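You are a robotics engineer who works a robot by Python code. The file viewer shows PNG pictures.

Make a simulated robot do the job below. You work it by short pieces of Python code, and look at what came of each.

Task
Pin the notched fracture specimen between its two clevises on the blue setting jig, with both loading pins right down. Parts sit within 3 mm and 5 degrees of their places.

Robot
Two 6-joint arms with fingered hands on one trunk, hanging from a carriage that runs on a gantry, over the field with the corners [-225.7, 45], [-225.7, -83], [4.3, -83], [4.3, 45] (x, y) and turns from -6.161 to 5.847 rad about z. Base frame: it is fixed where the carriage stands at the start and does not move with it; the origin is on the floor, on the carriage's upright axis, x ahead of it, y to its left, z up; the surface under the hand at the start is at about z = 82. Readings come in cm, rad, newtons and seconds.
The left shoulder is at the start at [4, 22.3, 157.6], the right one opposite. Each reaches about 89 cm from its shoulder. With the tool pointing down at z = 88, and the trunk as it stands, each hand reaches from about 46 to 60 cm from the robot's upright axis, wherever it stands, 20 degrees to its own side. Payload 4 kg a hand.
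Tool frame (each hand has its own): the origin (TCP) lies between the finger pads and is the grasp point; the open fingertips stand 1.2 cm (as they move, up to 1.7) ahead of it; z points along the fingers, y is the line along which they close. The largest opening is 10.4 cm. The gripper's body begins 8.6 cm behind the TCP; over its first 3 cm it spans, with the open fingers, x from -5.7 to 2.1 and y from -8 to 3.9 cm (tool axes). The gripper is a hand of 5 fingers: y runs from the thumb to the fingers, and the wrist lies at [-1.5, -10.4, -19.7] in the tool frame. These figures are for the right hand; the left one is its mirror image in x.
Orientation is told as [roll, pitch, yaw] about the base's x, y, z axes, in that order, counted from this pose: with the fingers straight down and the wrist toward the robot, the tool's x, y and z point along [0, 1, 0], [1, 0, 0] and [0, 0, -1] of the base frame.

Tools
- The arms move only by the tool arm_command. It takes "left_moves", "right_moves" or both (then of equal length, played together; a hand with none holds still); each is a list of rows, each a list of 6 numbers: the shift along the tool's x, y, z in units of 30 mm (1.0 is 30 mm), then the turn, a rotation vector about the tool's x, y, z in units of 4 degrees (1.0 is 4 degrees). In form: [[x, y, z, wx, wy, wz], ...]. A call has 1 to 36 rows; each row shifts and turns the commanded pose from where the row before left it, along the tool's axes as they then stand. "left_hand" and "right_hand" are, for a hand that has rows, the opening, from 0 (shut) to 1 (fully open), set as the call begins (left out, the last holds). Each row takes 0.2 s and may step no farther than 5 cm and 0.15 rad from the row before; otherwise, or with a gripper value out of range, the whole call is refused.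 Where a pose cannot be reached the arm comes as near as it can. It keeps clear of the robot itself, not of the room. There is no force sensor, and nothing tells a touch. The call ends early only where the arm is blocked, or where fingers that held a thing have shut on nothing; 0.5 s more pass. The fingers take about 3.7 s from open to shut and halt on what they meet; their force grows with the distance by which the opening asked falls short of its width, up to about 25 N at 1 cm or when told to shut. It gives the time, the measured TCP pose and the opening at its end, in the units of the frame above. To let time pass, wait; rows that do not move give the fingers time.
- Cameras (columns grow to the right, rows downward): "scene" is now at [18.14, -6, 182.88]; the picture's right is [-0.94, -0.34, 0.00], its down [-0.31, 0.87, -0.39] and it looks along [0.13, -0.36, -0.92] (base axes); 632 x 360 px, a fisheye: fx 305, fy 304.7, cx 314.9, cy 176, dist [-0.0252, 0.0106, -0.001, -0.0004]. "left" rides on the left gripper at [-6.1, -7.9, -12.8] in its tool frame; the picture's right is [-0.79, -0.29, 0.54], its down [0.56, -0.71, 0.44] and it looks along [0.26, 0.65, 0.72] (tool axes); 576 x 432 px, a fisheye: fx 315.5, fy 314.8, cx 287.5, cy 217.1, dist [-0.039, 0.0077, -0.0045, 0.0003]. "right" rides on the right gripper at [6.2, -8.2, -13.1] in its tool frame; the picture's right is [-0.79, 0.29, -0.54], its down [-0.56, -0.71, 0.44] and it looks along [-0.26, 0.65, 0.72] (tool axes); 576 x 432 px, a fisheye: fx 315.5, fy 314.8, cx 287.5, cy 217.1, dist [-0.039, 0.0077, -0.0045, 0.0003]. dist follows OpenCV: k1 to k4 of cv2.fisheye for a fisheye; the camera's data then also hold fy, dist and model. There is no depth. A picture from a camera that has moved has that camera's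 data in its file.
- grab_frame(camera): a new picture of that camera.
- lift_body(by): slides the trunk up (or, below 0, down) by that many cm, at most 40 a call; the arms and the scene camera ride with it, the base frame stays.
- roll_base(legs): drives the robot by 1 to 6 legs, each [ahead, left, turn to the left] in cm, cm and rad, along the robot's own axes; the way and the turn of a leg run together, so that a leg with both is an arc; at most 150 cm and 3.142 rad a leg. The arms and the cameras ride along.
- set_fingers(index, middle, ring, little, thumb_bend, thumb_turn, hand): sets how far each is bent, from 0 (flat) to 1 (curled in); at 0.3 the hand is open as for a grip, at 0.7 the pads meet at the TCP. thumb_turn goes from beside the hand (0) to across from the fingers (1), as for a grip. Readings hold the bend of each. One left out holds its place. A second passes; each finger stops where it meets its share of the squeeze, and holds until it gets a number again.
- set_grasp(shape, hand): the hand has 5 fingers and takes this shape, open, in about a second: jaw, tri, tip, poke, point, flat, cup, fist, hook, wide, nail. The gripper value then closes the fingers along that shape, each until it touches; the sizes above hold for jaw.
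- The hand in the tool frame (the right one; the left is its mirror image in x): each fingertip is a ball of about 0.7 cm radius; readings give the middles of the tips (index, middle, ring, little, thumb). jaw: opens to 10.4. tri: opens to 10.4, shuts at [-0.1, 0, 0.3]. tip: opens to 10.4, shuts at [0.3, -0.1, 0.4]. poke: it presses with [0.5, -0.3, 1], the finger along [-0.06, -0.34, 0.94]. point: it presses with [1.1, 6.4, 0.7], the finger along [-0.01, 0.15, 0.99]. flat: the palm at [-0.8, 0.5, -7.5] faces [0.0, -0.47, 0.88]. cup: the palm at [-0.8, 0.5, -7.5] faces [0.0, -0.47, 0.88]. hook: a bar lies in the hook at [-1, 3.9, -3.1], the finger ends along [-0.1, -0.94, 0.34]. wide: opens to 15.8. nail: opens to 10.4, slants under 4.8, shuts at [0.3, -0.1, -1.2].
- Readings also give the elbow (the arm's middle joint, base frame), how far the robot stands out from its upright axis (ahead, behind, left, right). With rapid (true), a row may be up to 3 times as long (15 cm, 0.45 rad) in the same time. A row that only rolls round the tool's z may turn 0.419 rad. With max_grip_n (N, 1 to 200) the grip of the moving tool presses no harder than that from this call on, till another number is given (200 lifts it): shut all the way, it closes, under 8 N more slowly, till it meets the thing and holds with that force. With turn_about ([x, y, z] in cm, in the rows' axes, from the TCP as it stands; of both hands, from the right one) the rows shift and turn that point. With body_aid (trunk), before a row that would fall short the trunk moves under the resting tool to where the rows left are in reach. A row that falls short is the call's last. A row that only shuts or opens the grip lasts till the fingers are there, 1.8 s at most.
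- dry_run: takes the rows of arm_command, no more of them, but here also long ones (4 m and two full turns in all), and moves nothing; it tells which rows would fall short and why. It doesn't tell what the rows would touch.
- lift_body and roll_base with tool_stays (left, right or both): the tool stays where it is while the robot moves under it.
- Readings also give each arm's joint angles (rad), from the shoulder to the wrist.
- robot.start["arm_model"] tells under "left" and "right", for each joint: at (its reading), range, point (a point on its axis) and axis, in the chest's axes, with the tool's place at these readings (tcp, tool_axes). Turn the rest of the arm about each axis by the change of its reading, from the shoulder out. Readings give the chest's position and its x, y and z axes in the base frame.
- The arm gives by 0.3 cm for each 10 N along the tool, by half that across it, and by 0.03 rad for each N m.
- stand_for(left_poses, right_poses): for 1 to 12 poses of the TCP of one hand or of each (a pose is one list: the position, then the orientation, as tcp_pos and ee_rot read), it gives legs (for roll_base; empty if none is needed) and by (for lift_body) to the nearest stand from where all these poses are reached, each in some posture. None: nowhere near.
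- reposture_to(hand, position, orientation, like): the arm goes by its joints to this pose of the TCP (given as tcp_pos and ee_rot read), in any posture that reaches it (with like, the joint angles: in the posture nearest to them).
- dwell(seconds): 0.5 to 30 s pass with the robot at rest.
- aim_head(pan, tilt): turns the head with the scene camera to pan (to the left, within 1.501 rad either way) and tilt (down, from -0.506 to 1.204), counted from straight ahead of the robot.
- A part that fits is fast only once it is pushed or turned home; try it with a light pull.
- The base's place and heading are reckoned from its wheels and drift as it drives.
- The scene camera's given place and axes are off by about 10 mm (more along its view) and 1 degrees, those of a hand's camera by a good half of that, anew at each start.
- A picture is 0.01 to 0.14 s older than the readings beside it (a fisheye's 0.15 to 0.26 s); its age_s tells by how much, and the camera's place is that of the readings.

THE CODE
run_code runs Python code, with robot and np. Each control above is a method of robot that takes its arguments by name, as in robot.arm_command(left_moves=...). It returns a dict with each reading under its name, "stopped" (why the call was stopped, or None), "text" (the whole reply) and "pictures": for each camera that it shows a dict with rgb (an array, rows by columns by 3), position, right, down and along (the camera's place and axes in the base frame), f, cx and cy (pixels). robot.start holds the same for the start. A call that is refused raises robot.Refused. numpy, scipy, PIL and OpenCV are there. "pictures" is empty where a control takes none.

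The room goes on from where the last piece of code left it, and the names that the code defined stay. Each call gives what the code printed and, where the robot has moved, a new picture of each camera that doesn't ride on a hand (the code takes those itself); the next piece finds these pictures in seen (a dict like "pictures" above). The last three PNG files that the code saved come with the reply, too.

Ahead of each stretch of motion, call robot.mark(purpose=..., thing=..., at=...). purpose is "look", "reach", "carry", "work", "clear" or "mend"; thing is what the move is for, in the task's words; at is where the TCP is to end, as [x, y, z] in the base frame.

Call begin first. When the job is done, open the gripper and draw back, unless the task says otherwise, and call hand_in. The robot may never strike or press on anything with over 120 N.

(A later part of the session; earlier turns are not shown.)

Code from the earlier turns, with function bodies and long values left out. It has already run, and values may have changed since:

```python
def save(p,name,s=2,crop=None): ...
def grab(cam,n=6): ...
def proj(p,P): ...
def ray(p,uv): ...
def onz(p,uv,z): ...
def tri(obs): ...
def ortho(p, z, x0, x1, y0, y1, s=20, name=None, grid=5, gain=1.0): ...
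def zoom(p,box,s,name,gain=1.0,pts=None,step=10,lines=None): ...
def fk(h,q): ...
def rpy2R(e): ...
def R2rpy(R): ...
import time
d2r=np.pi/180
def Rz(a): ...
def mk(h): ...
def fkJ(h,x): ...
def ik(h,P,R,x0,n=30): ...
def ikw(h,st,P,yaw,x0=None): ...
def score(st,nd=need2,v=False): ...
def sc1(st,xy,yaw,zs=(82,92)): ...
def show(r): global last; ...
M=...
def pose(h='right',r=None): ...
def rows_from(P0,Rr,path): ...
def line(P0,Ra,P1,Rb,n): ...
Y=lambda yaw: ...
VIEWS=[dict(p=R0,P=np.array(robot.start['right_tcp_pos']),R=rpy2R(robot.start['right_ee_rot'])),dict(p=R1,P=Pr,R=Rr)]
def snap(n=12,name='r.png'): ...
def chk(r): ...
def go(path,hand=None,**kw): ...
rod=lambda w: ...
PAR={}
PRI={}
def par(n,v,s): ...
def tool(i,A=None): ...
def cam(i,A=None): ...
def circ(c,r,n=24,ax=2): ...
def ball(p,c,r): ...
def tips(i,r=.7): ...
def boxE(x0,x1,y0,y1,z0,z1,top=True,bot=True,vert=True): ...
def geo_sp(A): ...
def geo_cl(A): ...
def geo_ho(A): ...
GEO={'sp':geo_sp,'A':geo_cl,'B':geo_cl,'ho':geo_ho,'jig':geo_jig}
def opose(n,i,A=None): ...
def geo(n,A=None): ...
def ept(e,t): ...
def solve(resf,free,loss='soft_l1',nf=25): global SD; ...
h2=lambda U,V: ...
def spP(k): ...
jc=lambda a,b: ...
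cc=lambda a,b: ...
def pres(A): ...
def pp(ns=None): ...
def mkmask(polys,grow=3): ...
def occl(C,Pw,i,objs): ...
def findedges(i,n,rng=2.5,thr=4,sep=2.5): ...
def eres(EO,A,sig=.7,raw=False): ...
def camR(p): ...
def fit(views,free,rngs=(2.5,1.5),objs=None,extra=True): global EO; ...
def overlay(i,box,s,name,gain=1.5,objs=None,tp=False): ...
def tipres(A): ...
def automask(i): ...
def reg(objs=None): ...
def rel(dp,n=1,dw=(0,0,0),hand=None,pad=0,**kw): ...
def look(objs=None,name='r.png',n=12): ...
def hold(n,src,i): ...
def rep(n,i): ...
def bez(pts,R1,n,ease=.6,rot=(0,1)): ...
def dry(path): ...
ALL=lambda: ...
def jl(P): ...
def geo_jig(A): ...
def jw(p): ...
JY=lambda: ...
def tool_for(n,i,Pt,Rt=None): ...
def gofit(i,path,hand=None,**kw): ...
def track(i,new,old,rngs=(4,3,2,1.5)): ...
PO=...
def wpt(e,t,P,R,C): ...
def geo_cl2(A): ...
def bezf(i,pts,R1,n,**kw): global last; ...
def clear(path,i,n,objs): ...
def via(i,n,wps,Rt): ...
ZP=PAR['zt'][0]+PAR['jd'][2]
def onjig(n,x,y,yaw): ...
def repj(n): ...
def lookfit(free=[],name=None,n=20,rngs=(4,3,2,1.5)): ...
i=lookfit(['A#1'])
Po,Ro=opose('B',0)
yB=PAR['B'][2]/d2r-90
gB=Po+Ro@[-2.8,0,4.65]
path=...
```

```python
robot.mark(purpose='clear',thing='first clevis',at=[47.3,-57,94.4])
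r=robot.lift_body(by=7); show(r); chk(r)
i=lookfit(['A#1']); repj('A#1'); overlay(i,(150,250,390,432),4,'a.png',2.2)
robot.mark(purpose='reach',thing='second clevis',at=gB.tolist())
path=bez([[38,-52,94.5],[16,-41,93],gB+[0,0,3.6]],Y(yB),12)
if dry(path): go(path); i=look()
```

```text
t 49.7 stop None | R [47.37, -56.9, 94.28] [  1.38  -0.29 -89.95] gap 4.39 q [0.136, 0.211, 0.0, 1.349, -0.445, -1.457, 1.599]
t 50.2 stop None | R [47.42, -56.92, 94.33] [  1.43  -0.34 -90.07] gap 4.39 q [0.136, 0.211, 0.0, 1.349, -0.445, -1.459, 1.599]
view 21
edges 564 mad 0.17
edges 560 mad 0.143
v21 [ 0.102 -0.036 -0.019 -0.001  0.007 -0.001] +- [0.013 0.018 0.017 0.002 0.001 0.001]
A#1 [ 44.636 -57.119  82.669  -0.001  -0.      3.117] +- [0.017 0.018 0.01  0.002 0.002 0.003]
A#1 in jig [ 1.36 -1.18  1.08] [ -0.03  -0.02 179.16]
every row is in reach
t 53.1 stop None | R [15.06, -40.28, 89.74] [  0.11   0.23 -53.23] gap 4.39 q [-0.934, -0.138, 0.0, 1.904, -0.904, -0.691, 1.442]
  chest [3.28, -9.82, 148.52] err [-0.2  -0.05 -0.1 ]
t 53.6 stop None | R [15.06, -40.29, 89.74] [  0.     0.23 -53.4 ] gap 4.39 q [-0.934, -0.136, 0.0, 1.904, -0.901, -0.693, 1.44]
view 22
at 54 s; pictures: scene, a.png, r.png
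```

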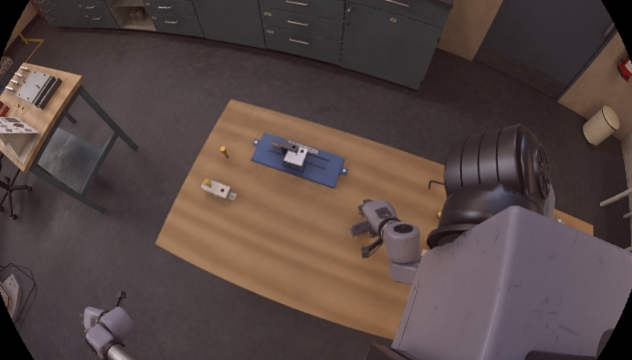

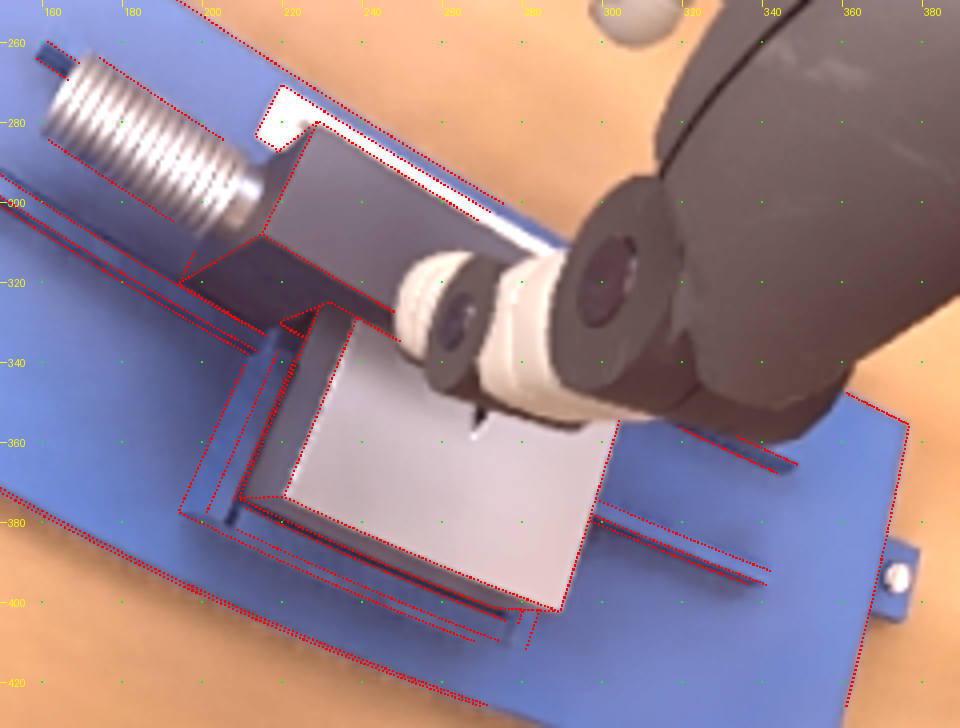

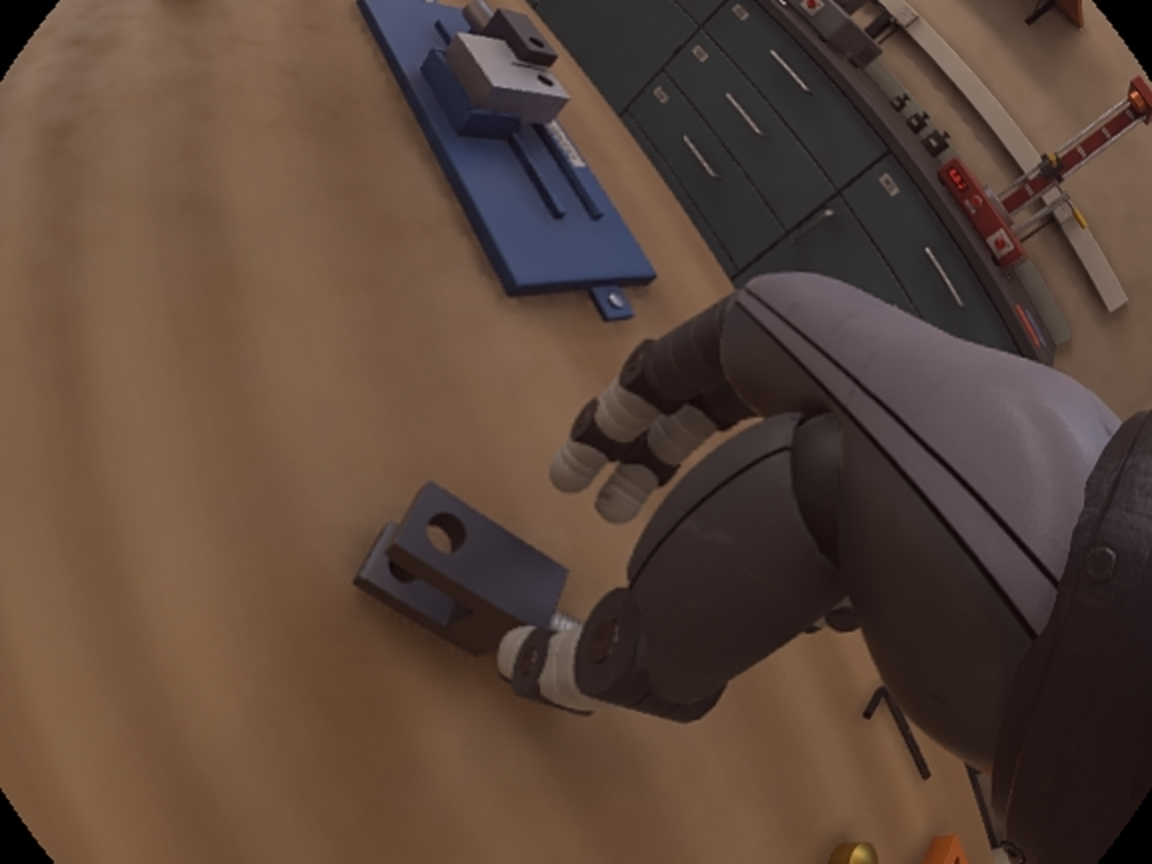

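```python
PRI['v22'][1][:]=[.15]*3+[.005]*3
PO+=[(22,'B',lambda A:(0,0,A['cld'][2]),h2(446.5,533)),(22,'B',cc(1,-1),h2(570,571)),(22,'B',cc(0,-1),h2(431,481))]
solve(lambda A:np.r_[pres(A),tipres(A)],['v22']); fit([22],['v22'],(4,3,2),extra=False)
fit([0,1,2,13,14,22],['v22','v13','v14','A','B','cld'],(2,1.5)); pp()
overlay(22,(165,225,305,340),6,'b.png',2.2)
Po,Ro=opose('B',0); yB=PAR['B'][2]/d2r-90; gB=Po+Ro@[-2.8,0,4.6]; print(gB,yB,tool(22)[0])
```

```text
edges 560 mad 0.149
edges 2957 mad 0.128
v22 [-0.065  0.314 -0.007  0.002  0.002 -0.   ] +- [0.013 0.021 0.035 0.001 0.001 0.001]
v13 [-0.179  0.169  0.031  0.001  0.    -0.008] +- [0.009 0.013 0.026 0.001 0.001 0.   ]
v14 [-0.166  0.21  -0.011 -0.     0.001  0.001] +- [0.01  0.013 0.024 0.001 0.001 0.001]
A [ 25.001 -46.375  -1.89 ] +- [0.008 0.012 0.001]
B [ 17.518 -38.566   0.637] +- [0.011 0.011 0.003]
cld [5.443 2.463 5.108 1.233 0.63  1.207 3.484] +- [0.014 0.007 0.015 0.009 0.005 0.018 0.021]
[ 15.27 -40.23  86.19] -53.528867484223916 [ 15.09 -40.02  89.74]
at 54 s; pictures: b.png
```

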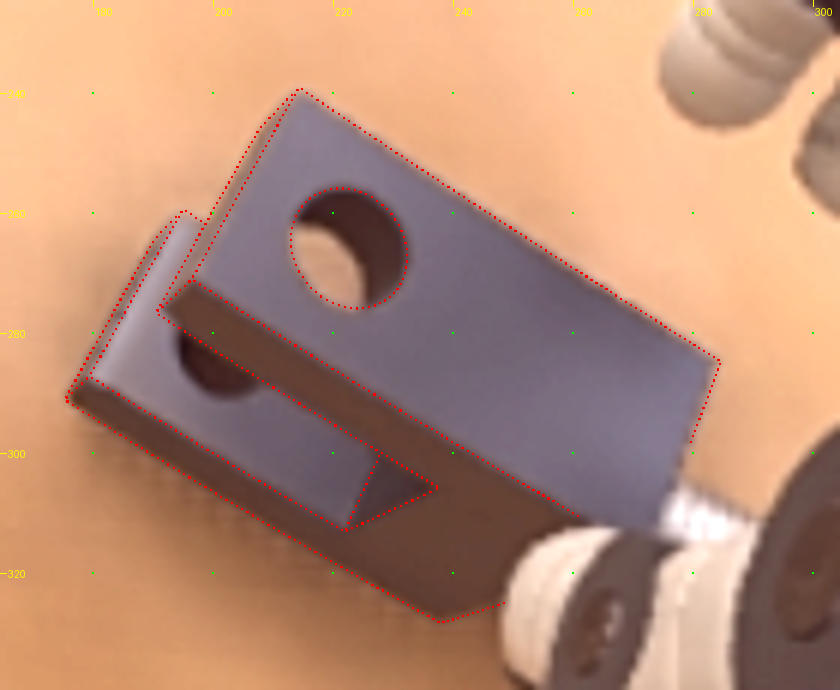

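```python
gB=Po+Ro@[-2.8,0,4.7]
gofit(22,line(*tool(22),gB+Y(yB)@[0,.03,0],Y(yB),5)); i=lookfit(); P,R=tool(i); g=Ro.T@(P-Po); print(g)
if np.abs(g-[-2.8,0,4.7]).max()<.22:
    hold('B@0','B',i)
    rel([0,0,0],hand=0)
    robot.mark(purpose='carry',thing='second clevis',at=jw([-7.8,-1.26,5.8]).tolist())
    rel([.3,-.5,2.7],3); OBJ=['ho','jig','sp#1','A#1']
    i=look(name=None); track(i,'B@1','B@0'); print(last['right_fingertips'])
overlay(i,(170,180,350,380),5,'a.png',2.0,tp=True)
```

```text
t 55.0 stop None | R [15.39, -40.57, 86.47] [  0.    -0.17 -53.4 ] gap 4.39 q [-0.873, -0.098, 0.0, 1.759, -0.977, -0.656, 1.576]
t 55.5 stop None | R [15.41, -40.58, 86.45] [ -0.11  -0.17 -53.4 ] gap 4.39 q [-0.873, -0.098, 0.0, 1.759, -0.977, -0.658, 1.576]
view 23
edges 523 mad 0.192
edges 534 mad 0.19
v23 [-0.036  0.3    0.027  0.002  0.001  0.001] +- [0.006 0.013 0.022 0.001 0.001 0.001]
[-2.73 -0.14  4.75]
t 57.4 stop None | R [15.41, -40.55, 86.43] [  0.    -0.17 -53.4 ] gap 1.7 q [-0.873, -0.098, 0.0, 1.758, -0.979, -0.656, 1.578]
  chest [3.28, -9.81, 148.52] err [ 0.    0.03 -0.02]
t 58.4 stop None | R [15.61, -41.05, 88.97] [  0.    -0.11 -53.4 ] gap 1.59 q [-0.909, -0.106, 0.0, 1.874, -0.901, -0.7, 1.468]
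  chest [3.28, -9.8, 148.52] err [-0.1   0.   -0.16]
t 58.9 stop None | R [15.61, -41.06, 88.94] [  0.    -0.17 -53.4 ] gap 1.59 q [-0.909, -0.106, 0.0, 1.873, -0.902, -0.698, 1.47]
view 24
edges 575 mad 0.155
B@1 [ 2.587 -0.082  4.888  0.003 -0.029  0.018] +- [0.023 0.02  0.043 0.003 0.004 0.005]
v24 [-0.067  0.224 -0.057  0.002  0.002  0.001] +- [0.032 0.058 0.065 0.002 0.002 0.002]
B@1 pos [ 17.6  -39.12  84.14] rpy [ 0.1   1.68 35.44] | tool [ 15.58 -40.72  89.03] [ -0.11  -0.06 -53.36]
in jig [-25.85  16.54   2.55] [ 0.1   1.68 36.01]
[[0.74, 1.28, 0.43], [-0.94, 1.31, 0.29], [-2.7, -0.56, -6.52], [-4.34, -0.81, -7.14], [0.03, -2.08, 0.33]]
at 59 s; pictures: scene, a.png
```

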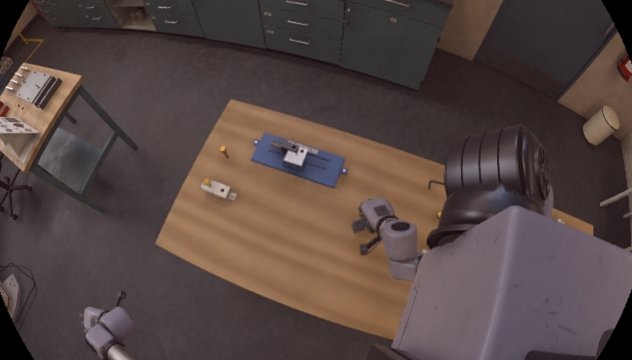

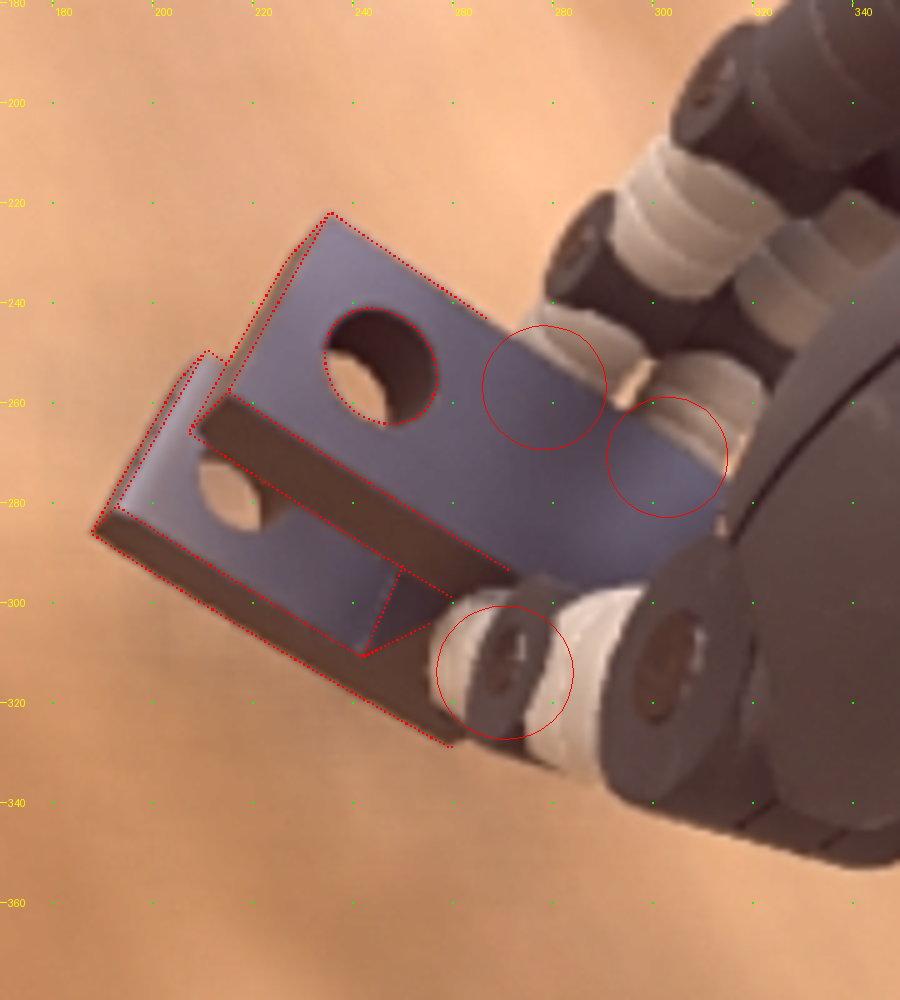

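```python
Pt,Rt=tool_for('B@1',24,jw([-5.7,-1.26,2.6]),Rz(JY())); print(Pt,R2rpy(Rt)/d2r)
path=bezf(24,[[20,-46,90.5],Pt+[-3,1,3.2],Pt],Rt,12,rot=(0,.85))
cl=clear(path,24,'B@1',['sp#1','jig']); print(cl)
if dry(path) and min(cl[:-2])>1.0:
    gofit(24,path); i=look(n=24); track(i,'B@2','B@1',(6,4,3,2,1.5)); overlay(i,(90,130,400,400),4,'r.png',2.3)
```

```text
[ 34.85 -57.22  89.  ] [  1.56  -0.2  -89.37]
[12.8, 11.0, 8.7, 6.3, 4.1, 3.2, 3.3, 2.9, 2.4, 2.0, 1.5, 0.8]
every row is in reach
t 61.8 stop None | R [34.85, -57.54, 89.3] [  1.83  -0.29 -89.61] gap 1.56 q [-0.232, 0.267, 0.0, 1.553, -0.405, -1.34, 1.737]
t 62.3 stop None | R [34.85, -57.54, 89.32] [  1.95  -0.4  -89.67] gap 1.56 q [-0.234, 0.267, 0.0, 1.553, -0.405, -1.339, 1.737]
view 25
edges 951 mad 0.227
B@2 [ 2.646 -0.123  4.829  0.007 -0.016  0.013] +- [0.023 0.021 0.044 0.003 0.004 0.005]
v25 [-0.01   0.131 -0.23  -0.001  0.003  0.   ] +- [0.005 0.009 0.012 0.001 0.001 0.001]
B@2 pos [ 37.71 -57.34  84.42] rpy [ 0.05 -0.9  -0.5 ] | tool [ 34.92 -57.45  89.16] [  1.68  -0.4  -89.56]
in jig [-5.56 -1.47  2.83] [ 0.05 -0.9   0.07]
at 62 s; pictures: scene, r.png
```

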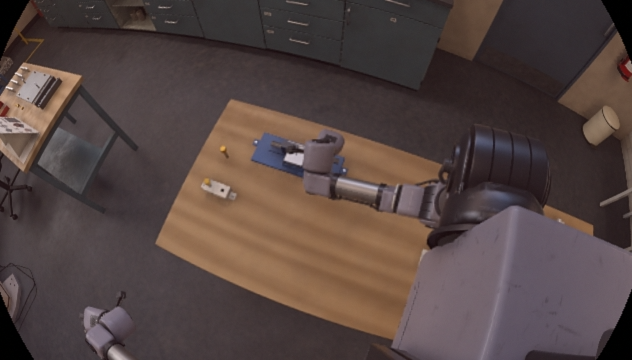

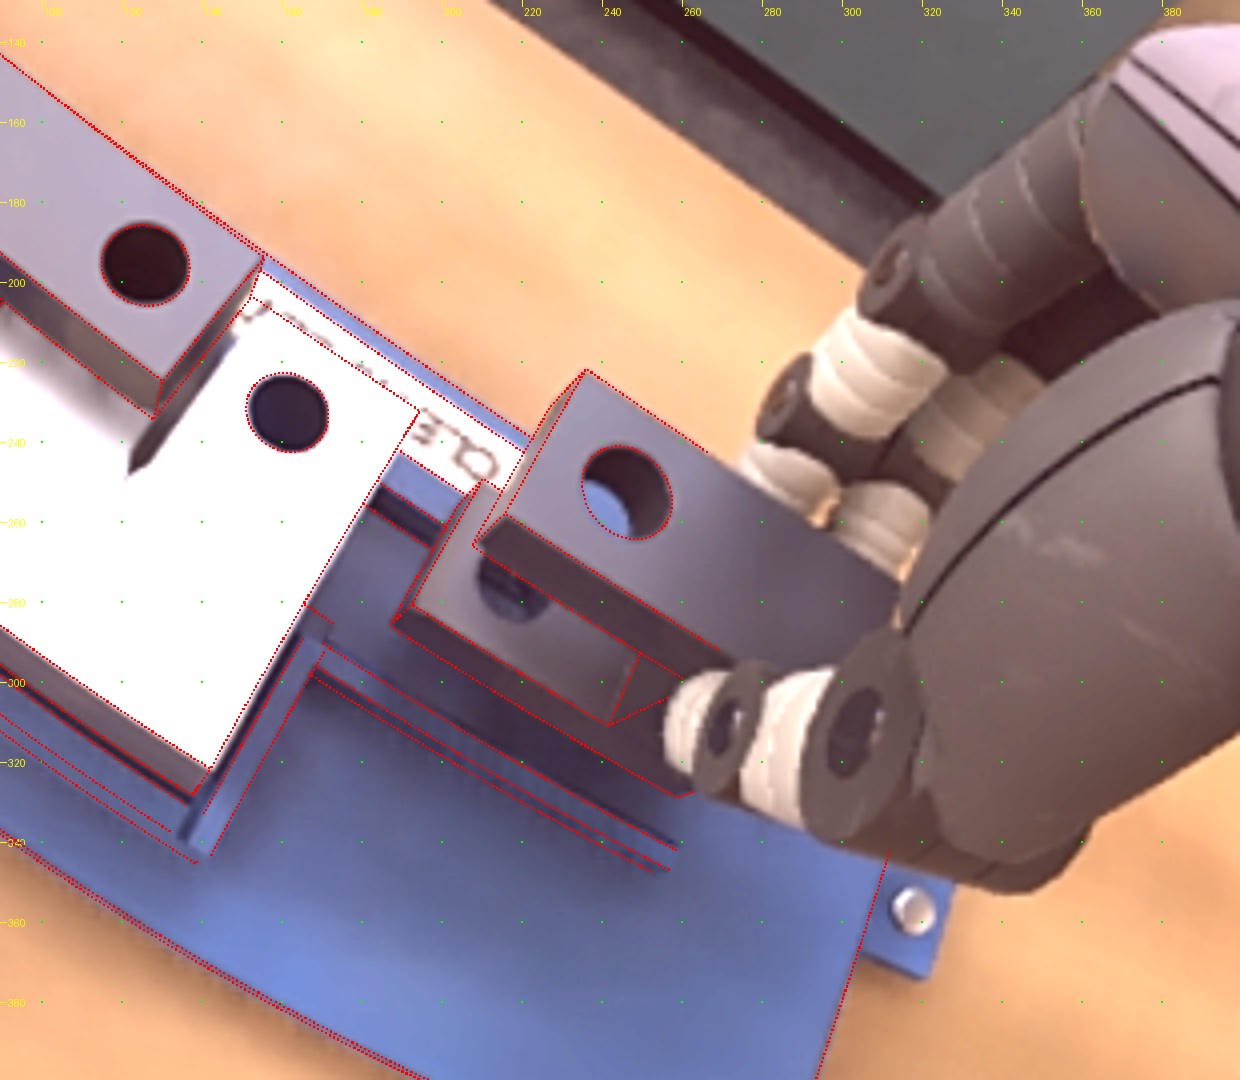

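```python
gofit(25,via(25,'B@2',[([-5.3,-1.26,2.05],2),([-4.95,-1.26,1.0],4)],Rz(JY()))); i=look(name=None,n=24)
track(i,'B@3','B@2'); overlay(i,(110,160,330,370),5,'a.png',2.3)
```

```text
t 63.7 stop None | R [35.63, -57.46, 87.61] [  1.32  -0.52 -89.67] gap 1.61 q [-0.188, 0.243, 0.0, 1.464, -0.429, -1.304, 1.738]
t 64.2 stop None | R [35.62, -57.46, 87.61] [  1.2   -0.29 -89.67] gap 1.61 q [-0.19, 0.243, 0.0, 1.466, -0.429, -1.304, 1.738]
view 26
edges 1003 mad 0.235
B@3 [ 2.658 -0.133  4.816  0.002 -0.013  0.009] +- [0.031 0.02  0.045 0.003 0.006 0.005]
v26 [ 0.158  0.054 -0.059 -0.001  0.004 -0.001] +- [0.004 0.007 0.009 0.001 0.001 0.001]
B@3 pos [ 38.42 -57.12  82.75] rpy [-0.15 -0.3  -0.3 ] | tool [ 35.69 -57.25  87.53] [  0.93  -0.31 -89.62]
in jig [-4.85 -1.25  1.17] [-0.15 -0.3   0.27]
at 64 s; pictures: scene, a.png
```

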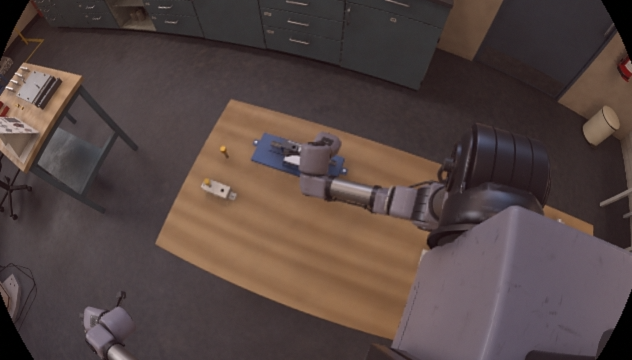

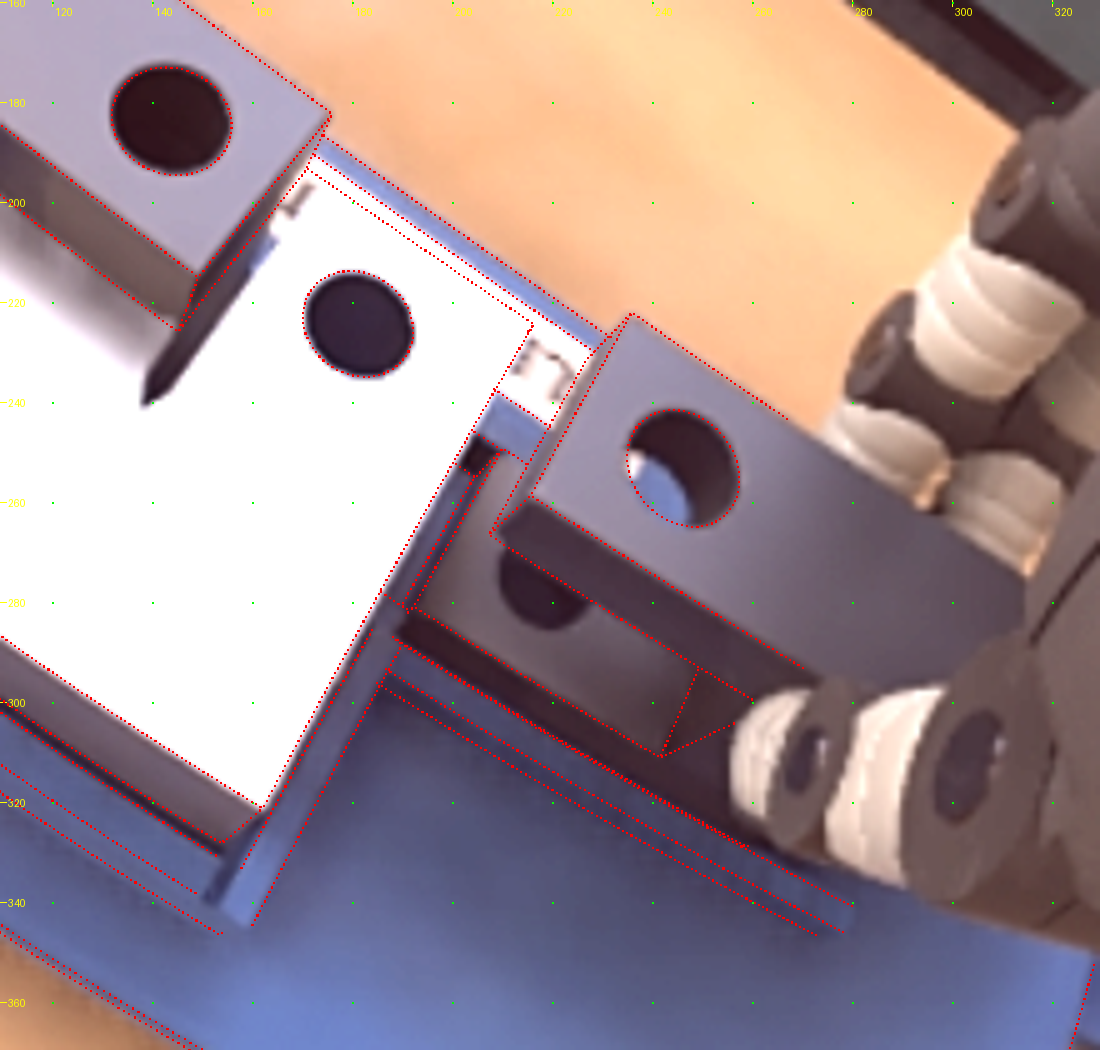

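```python
robot.mark(purpose='work',thing='second clevis',at=jw([-4.05,-1.38,5.9]).tolist())
gofit(26,via(26,'B@3',[([-4.55,-1.26,1.11],1),([-3.4,-1.26,1.11],4)],None)); i=look(name=None,n=24)
track(i,'B@4','B@3'); q=jl(opose('B@4',i)[0])
if abs(q[0]+3.4)<.2 and abs(q[2]-1.12)<.15:
    gofit(i,via(i,'B@4',[([-1.22,-1.26,q[2]],7)],None)); i=look(name=None,n=24); track(i,'B@5','B@4')
overlay(i,(130,160,350,370),5,'a.png',2.0)
```

```text
t 65.6 stop None | R [36.95, -57.39, 87.67] [  0.92  -0.34 -89.61] gap 1.56 q [-0.147, 0.237, 0.0, 1.426, -0.433, -1.306, 1.726]
t 66.1 stop None | R [36.95, -57.39, 87.67] [  0.92  -0.34 -89.61] gap 1.56 q [-0.147, 0.237, 0.0, 1.426, -0.433, -1.306, 1.726]
view 27
edges 932 mad 0.205
B@4 [ 2.615 -0.16   4.823  0.004 -0.014  0.006] +- [0.027 0.024 0.045 0.003 0.005 0.005]
v27 [ 0.048  0.207 -0.125 -0.001  0.005 -0.001] +- [0.004 0.007 0.009 0.001 0.001 0.001]
B@4 pos [ 39.74 -57.14  82.72] rpy [-0.1  -0.04 -0.22] | tool [ 37.06 -57.29  87.51] [  0.73  -0.34 -89.67]
in jig [-3.53 -1.25  1.13] [-0.1  -0.04  0.36]
t 67.7 stop None | R [39.09, -57.29, 87.56] [  0.8   -0.34 -89.61] gap 1.59 q [-0.077, 0.227, 0.0, 1.361, -0.442, -1.302, 1.712]
t 68.2 stop None | R [39.09, -57.29, 87.57] [  0.92  -0.34 -89.61] gap 1.59 q [-0.079, 0.227, 0.0, 1.361, -0.442, -1.302, 1.712]
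view 28
edges 851 mad 0.186
B@5 [ 2.61  -0.21   4.73   0.009 -0.023  0.021] +- [0.041 0.033 0.047 0.004 0.008 0.006]
v28 [ 0.079 -0.041 -0.042 -0.001  0.006  0.001] +- [0.004 0.006 0.01  0.001 0.001 0.001]
B@5 pos [ 41.91 -57.14  82.8 ] rpy [ 0.21  0.58 -1.04] | tool [ 39.25 -57.34  87.5 ] [  0.65  -0.32 -89.64]
in jig [-1.36 -1.23  1.21] [ 0.21  0.58 -0.47]
at 68 s; pictures: scene, a.png
```

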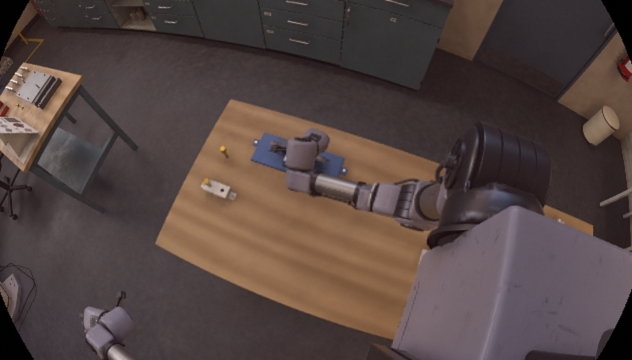

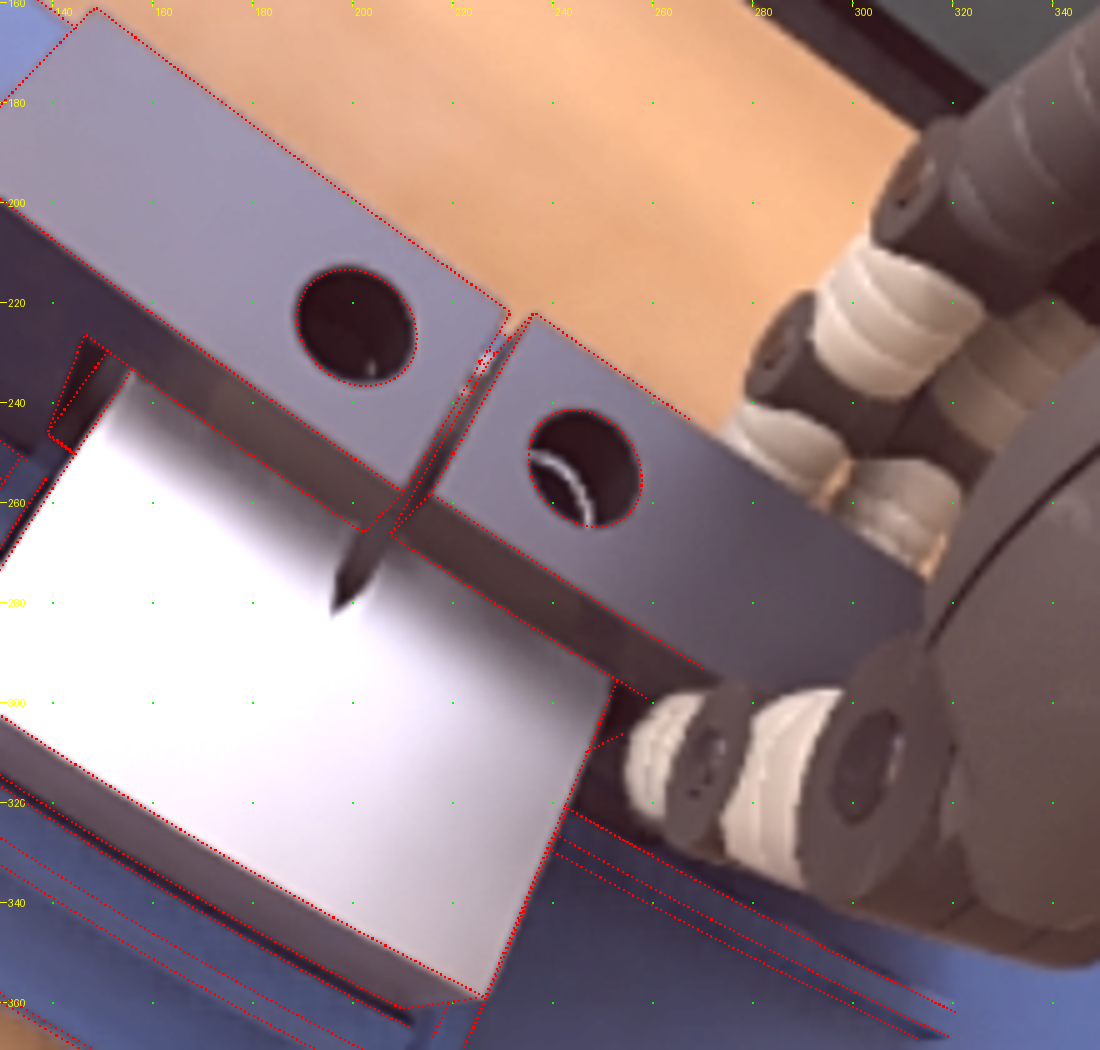

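```python
robot.mark(purpose='clear',thing='second clevis',at=[39.2,-57.3,92])
rel([0,0,0],hand=0.42)
onjig('B#1',-1.38,-1.25,0); OBJ=['ho','jig','sp#1','A#1','B#1']
i=lookfit(['B#1']); print(i)
for n in ('A#1','B#1'): PRI[n][1][2]=.1
PRI['sp#1'][1][3:5]=.001
# pins
par('pind',[6.9,1.8,.95,.55],[.5,.4,.2,.1])
def geo_pin(A):
    L,h,r,rs=A['pind']; q=r*.72
    return [('c',(0,0,L),r),('h',(0,0,L-h),r)]+[('s',L-h+.1,L-.1,r,s) for s in (1,-1)]+[('s',.5,L-h-.6,rs,s) for s in (1,-1)],[(-q,q,-q,q,L-h,L),(-rs*.7,rs*.7,-rs*.7,rs*.7,0,L-h)]
GEO['p1']=GEO['p2']=geo_pin
o1=[(0,M['p1'][0]),(1,M['p1'][1]),(4,(295.8,90))]; o2=[(0,M['p2'][0]),(1,M['p2'][1]),(6,(411,103.5))]
X1=tri([(cam(i),uv) for i,uv in o1]); X2=tri([(cam(i),uv) for i,uv in o2]); print(X1,X2)
X1,X2=X1[0],X2[0]; zt=PAR['zt'][0]; PAR['pind'][0]=X2[2]-zt
par('p1#0',[*X1[:2],X1[2]-X2[2]+zt,0,0,0],[.5,.5,.5,.02,.02,1e-4]); par('p2',[*X2[:2],0],[.5,.5,1e-4])
PV=[0,1,2,3,4,5,6,7,8,13,14,15]
for k in PV: VIEWS[k]['obj']+=['p1#0','p2']
fit(PV,['p1#0','p2','pind'],(3,2,1.5),objs=['p1#0','p2'],extra=False); pp()
overlay(6,(270,20,430,150),7,'a.png',1.3)
```

```text
t 69.9 stop None | R [39.31, -57.42, 87.5] [  1.26  -0.4  -89.55] gap 4.42 q [-0.073, 0.225, 0.0, 1.353, -0.445, -1.295, 1.716]
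  chest [3.28, -9.82, 148.52] err [ 0.22 -0.13 -0.07]
t 70.4 stop None | R [39.3, -57.42, 87.5] [  1.15  -0.4  -89.55] gap 4.42 q [-0.073, 0.225, 0.0, 1.353, -0.445, -1.295, 1.716]
view 29
edges 877 mad 0.353
edges 857 mad 0.201
v29 [ 0.108  0.08  -0.065 -0.     0.005  0.   ] +- [0.004 0.006 0.011 0.001 0.001 0.001]
B#1 [ 41.944 -57.226  82.671  -0.      0.     -0.01 ] +- [0.012 0.013 0.01  0.002 0.002 0.004]
29
(array([ 66.98, -36.36,  88.3 ]), [array([-0.3,  0.3]), array([0.1, 0.5]), array([ 0.3, -1.2])]) (array([ 67.3 , -48.91,  87.89]), [array([-0.2,  0.2]), array([0.2, 0.5]), array([ 0., -1.])])
edges 374 mad 0.113
p1#0 [ 67.067 -36.373  81.854   0.001   0.001  -0.   ] +- [0.28  0.122 0.187 0.019 0.02  0.   ]
p2 [ 67.181 -48.845  -0.   ] +- [0.035 0.019 0.   ]
pind [6.449 1.559 0.989 0.582] +- [0.02  0.026 0.016 0.008]
at 70 s; pictures: scene, a.png
```

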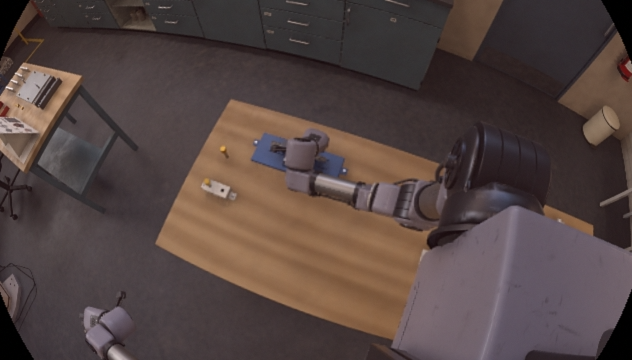

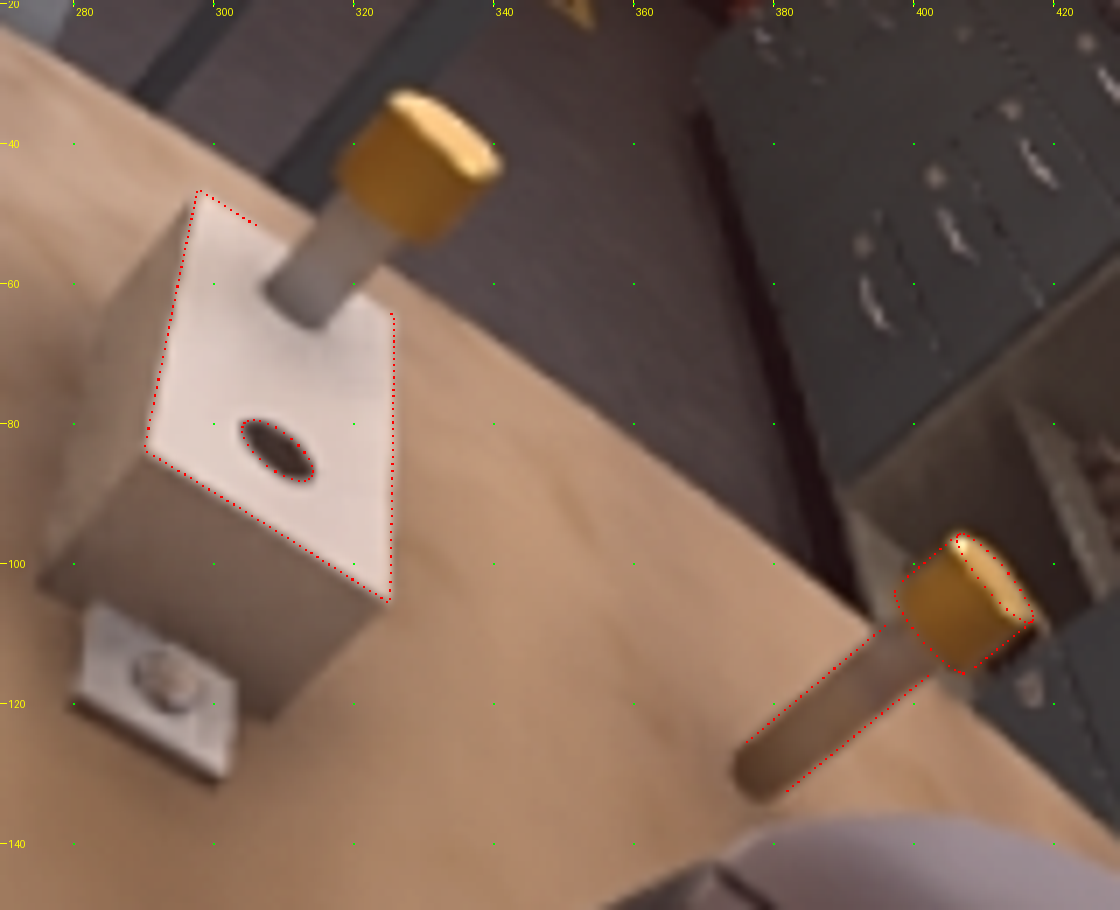

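```python
t=time.time()
V=[12,16,20,21,22,25,26,27,29]
fit(V,['v%d'%k for k in V]+['sp#1','A#1','B#1','cld','nest','rail'],(2,1.5),objs=['jig','sp#1','A#1','B#1'],extra=False); pp(['cld','nest','rail','sp#1','A#1','B#1']); print(time.time()-t)
for n in ('sp#1','A#1','B#1'): repj(n)
Po,Ro=opose('sp#1',0); print([jl(Po+Ro@[1.875,s*1.375,2.5]) for s in (1,-1)])
overlay(29,(150,180,300,320),8,'b.png',2.0)
```

```text
edges 5840 mad 0.118
cld [5.42  2.482 5.073 1.228 0.631 1.237 3.449] +- [0.007 0.006 0.027 0.006 0.003 0.01  0.011]
nest [3.572 4.442 0.095 1.272 2.07  3.243 3.608 3.981 4.461 0.8  ] +- [0.009 0.006 0.045 0.099 0.014 0.004 0.004 0.007 0.009 0.2  ]
rail [-1.268  1.327  1.507  1.894  1.91   0.722 10.519] +- [0.017 0.018 0.005 0.016 0.006 0.031 0.2  ]
sp#1 [ 43.285 -55.313  84.039  -0.     -0.     -1.57 ] +- [0.004 0.007 0.009 0.001 0.001 0.001]
A#1 [ 44.647 -57.119  82.769   0.001  -0.001   3.119] +- [0.01  0.012 0.028 0.002 0.002 0.001]
B#1 [ 41.917 -57.242  82.71    0.      0.001  -0.012] +- [0.016 0.029 0.047 0.002 0.002 0.004]
14.041488885879517
sp#1 in jig [-0.    0.61  2.45] [ -0.03  -0.03 -89.36]
A#1 in jig [ 1.37 -1.18  1.18] [  0.07  -0.04 179.27]
B#1 in jig [-1.35 -1.33  1.12] [ 0.02  0.05 -0.11]
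[array([ 1.39, -1.25,  4.95]), array([-1.36, -1.28,  4.95])]
at 70 s; pictures: b.png
```

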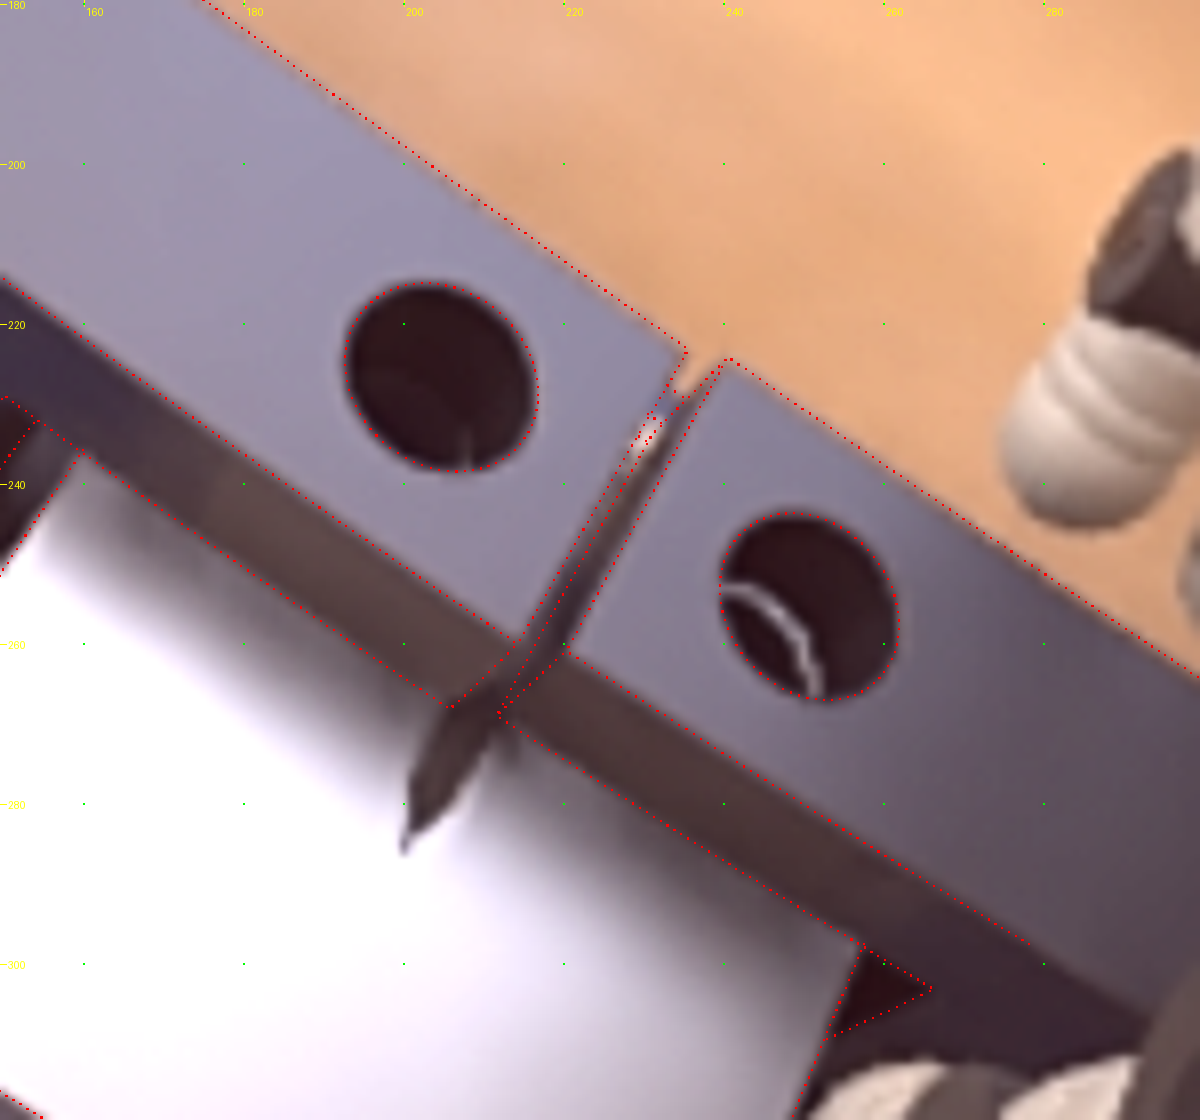

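```python
def geo_ho(A):
    L,W,H,h,r=A['hod']; b=(-L/2,L/2,-W/2,W/2,0,H)
    return boxE(*b)+[('c',(-h,0,H),r)],[b,(-L/2-2,L/2+2,-1.25,1.25,0,.45)]
GEO['ho']=geo_ho
fit(PV,['p1#0','p2','pind','ho','hod'],(3,2,1.5),objs=['p1#0','p2','ho'],extra=False); pp()
for dz in (-16,-17,-18,-19,-20):
    st=(3.3,-9.8,0,dz)
    print(dz,[np.round([sc1(st,xy,y,(87.5,96)) for y in (-15,-30,-45,-60,-75,-90)],1) for xy in ((67.1,-36.4),(67.2,-48.9),(44.6,-57.1),(41.9,-57.2))])
```

```text
edges 1628 mad 0.098
p1#0 [ 66.931 -36.338  81.922   0.004   0.006  -0.   ] +- [0.072 0.028 0.027 0.006 0.011 0.   ]
p2 [ 67.183 -48.847  -0.   ] +- [0.035 0.019 0.   ]
pind [6.456 1.578 0.978 0.588] +- [0.018 0.016 0.01  0.006]
ho [ 64.598 -36.33   -0.01 ] +- [0.02  0.006 0.001]
hod [9.07  3.992 2.77  2.422 0.605] +- [0.027 0.009 0.01  0.022 0.011]
-16 [array([ 7.6,  7.2,  6.4,  5.1,  0.6, -6.7]), array([ 7.8,  7.1,  6.2,  4.5, -0.2, -1.8]), array([6.8, 7.4, 8. , 8.6, 9.2, 6.5]), array([5.5, 6.4, 7.2, 7.9, 8.5, 6. ])]
-17 [array([ 8. ,  7.2,  6.3,  5.7,  2.5, -4.7]), array([ 8.2,  7.6,  6.7,  5.2,  1.9, -1.8]), array([6.3, 7. , 7.6, 8.3, 8.9, 5.8]), array([4.8, 5.9, 6.7, 7.5, 8.2, 5.3])]
-18 [array([ 8.3,  7.1,  6.3,  5.7,  3.5, -0.9]), array([ 8.5,  8. ,  7.2,  5.8,  3.1, -4.9]), array([5.8, 6.5, 7.3, 8. , 8.4, 5.1]), array([4.1, 5.3, 6.3, 7.1, 7.9, 4.6])]
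-19 [array([ 8.3,  7.1,  6.2,  5.7,  4.3, -0.6]), array([ 8.8,  8.4,  7.6,  6.3,  4. , -0.7]), array([5.2, 6.1, 6.9, 7.7, 7.7, 4.4]), array([3.2, 4.7, 5.9, 6.8, 7.4, 3.9])]
-20 [array([ 8.3,  7. ,  6.1,  5.6,  4.9, -0.3]), array([ 9.1,  8.7,  8. ,  6.8,  4.6, -0.7]), array([4.6, 5.6, 6.5, 7.4, 7. , 3.7]), array([1.9, 4.1, 5.4, 6.4, 6.6, 3.1])]
at 70 s; pictures: none, as the robot has not moved
```

```python
robot.mark(purpose='reach',thing='first loading pin',at=[66.95,-36.35,88.1])
path=bez([[39.3,-57.4,94],[41,-56,98],[60,-42,101.5],[66.95,-36.35,100]],Y(-50),13,rot=(.15,1))
OBJ=['ho','jig','sp#1','A#1','B#1','p1#0','p2']
if dry(path):
    go(path); r=robot.lift_body(by=-8); show(r); chk(r); i=look(n=20)
```

```text
every row is in reach
t 73.3 stop None | R [67.17, -36.39, 99.84] [ -0.29   0.17 -50.25] gap 4.42 q [0.572, -0.147, 0.0, 0.92, -0.693, -1.162, 1.105]
  chest [3.28, -9.82, 148.52] err [ 0.22 -0.04 -0.16]
t 74.9 stop None | R [67.1, -36.47, 92.09] [  0.     0.   -50.31] gap 4.42 q [0.569, -0.147, 0.0, 0.929, -0.691, -1.164, 1.105]
t 75.4 stop None | R [67.1, -36.52, 92.07] [  0.     0.   -50.31] gap 4.42 q [0.567, -0.147, 0.0, 0.925, -0.693, -1.161, 1.107]
view 30
at 75 s; pictures: scene, r.png
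```

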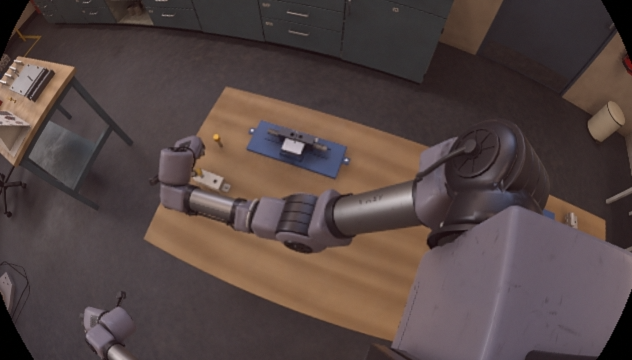

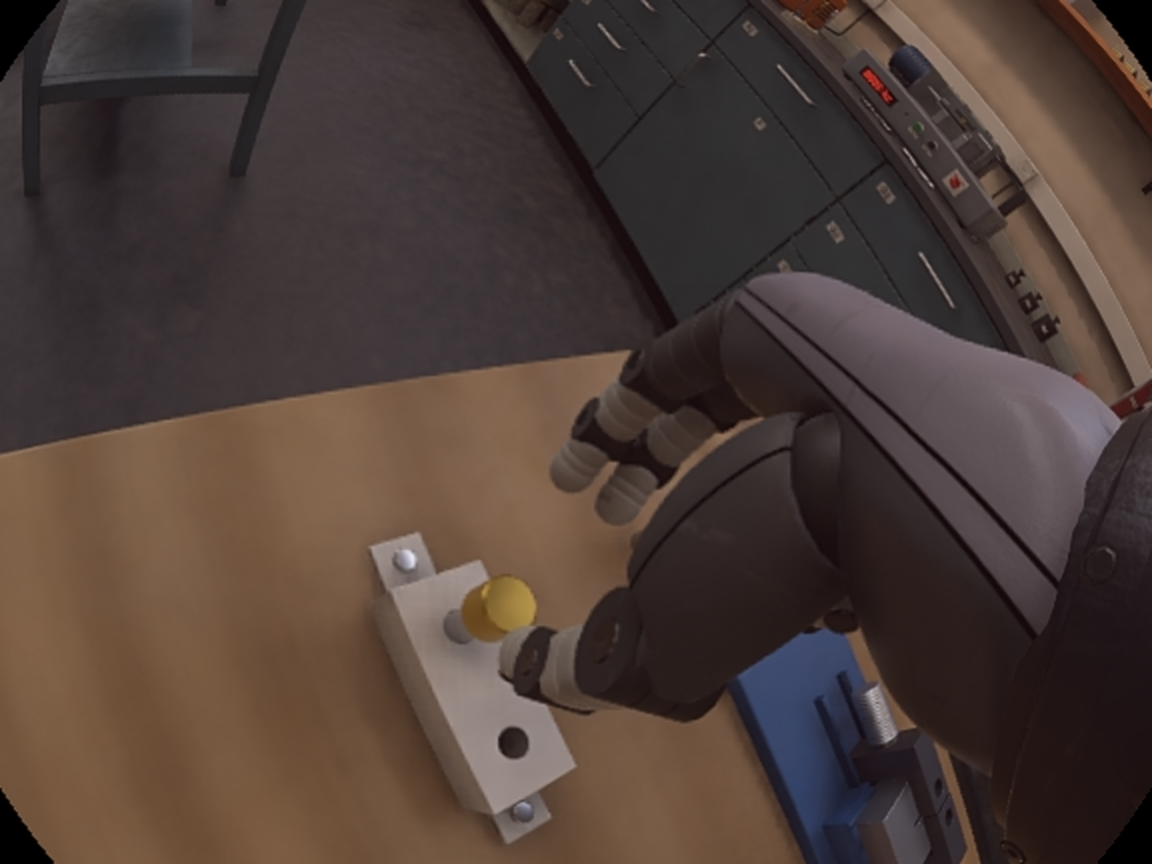

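```python
PRI['v30'][1][:]=[.15]*3+[.005]*3
PO+=[(30,'ho',lambda A:(-A['hod'][3],0,A['hod'][2]),h2(513.5,742.5))]
solve(lambda A:np.r_[pres(A),tipres(A)],['v30']); fit([30],['v30'],(5,4,3,2),extra=False); pp()
fit(PV+[30],['v30','p1#0','p2','pind','ho','hod'],(3,2,1.5),extra=False); pp()
overlay(30,(200,265,290,345),12,'a.png',1.4); overlay(30,(160,240,500,432),4,'b.png',1.6)
print(tool(30)[0])
```

```text
edges 497 mad 0.187
v30 [ 0.233 -0.105  0.04   0.004 -0.    -0.001] +- [0.013 0.015 0.032 0.001 0.001 0.001]
edges 6743 mad 0.14
v30 [ 0.224 -0.106  0.031  0.004 -0.    -0.001] +- [0.022 0.018 0.042 0.001 0.002 0.001]
p1#0 [ 66.907 -36.342  81.911   0.003   0.015  -0.   ] +- [0.048 0.025 0.022 0.006 0.008 0.   ]
p2 [ 67.184 -48.848   0.   ] +- [0.035 0.019 0.   ]
pind [6.456 1.579 0.973 0.589] +- [0.018 0.016 0.008 0.006]
ho [ 64.584 -36.328  -0.01 ] +- [0.016 0.005 0.001]
hod [9.061 3.994 2.778 2.423 0.617] +- [0.018 0.008 0.009 0.015 0.008]
[ 67.32 -36.53  92.07]
at 75 s; pictures: a.png, b.png
```

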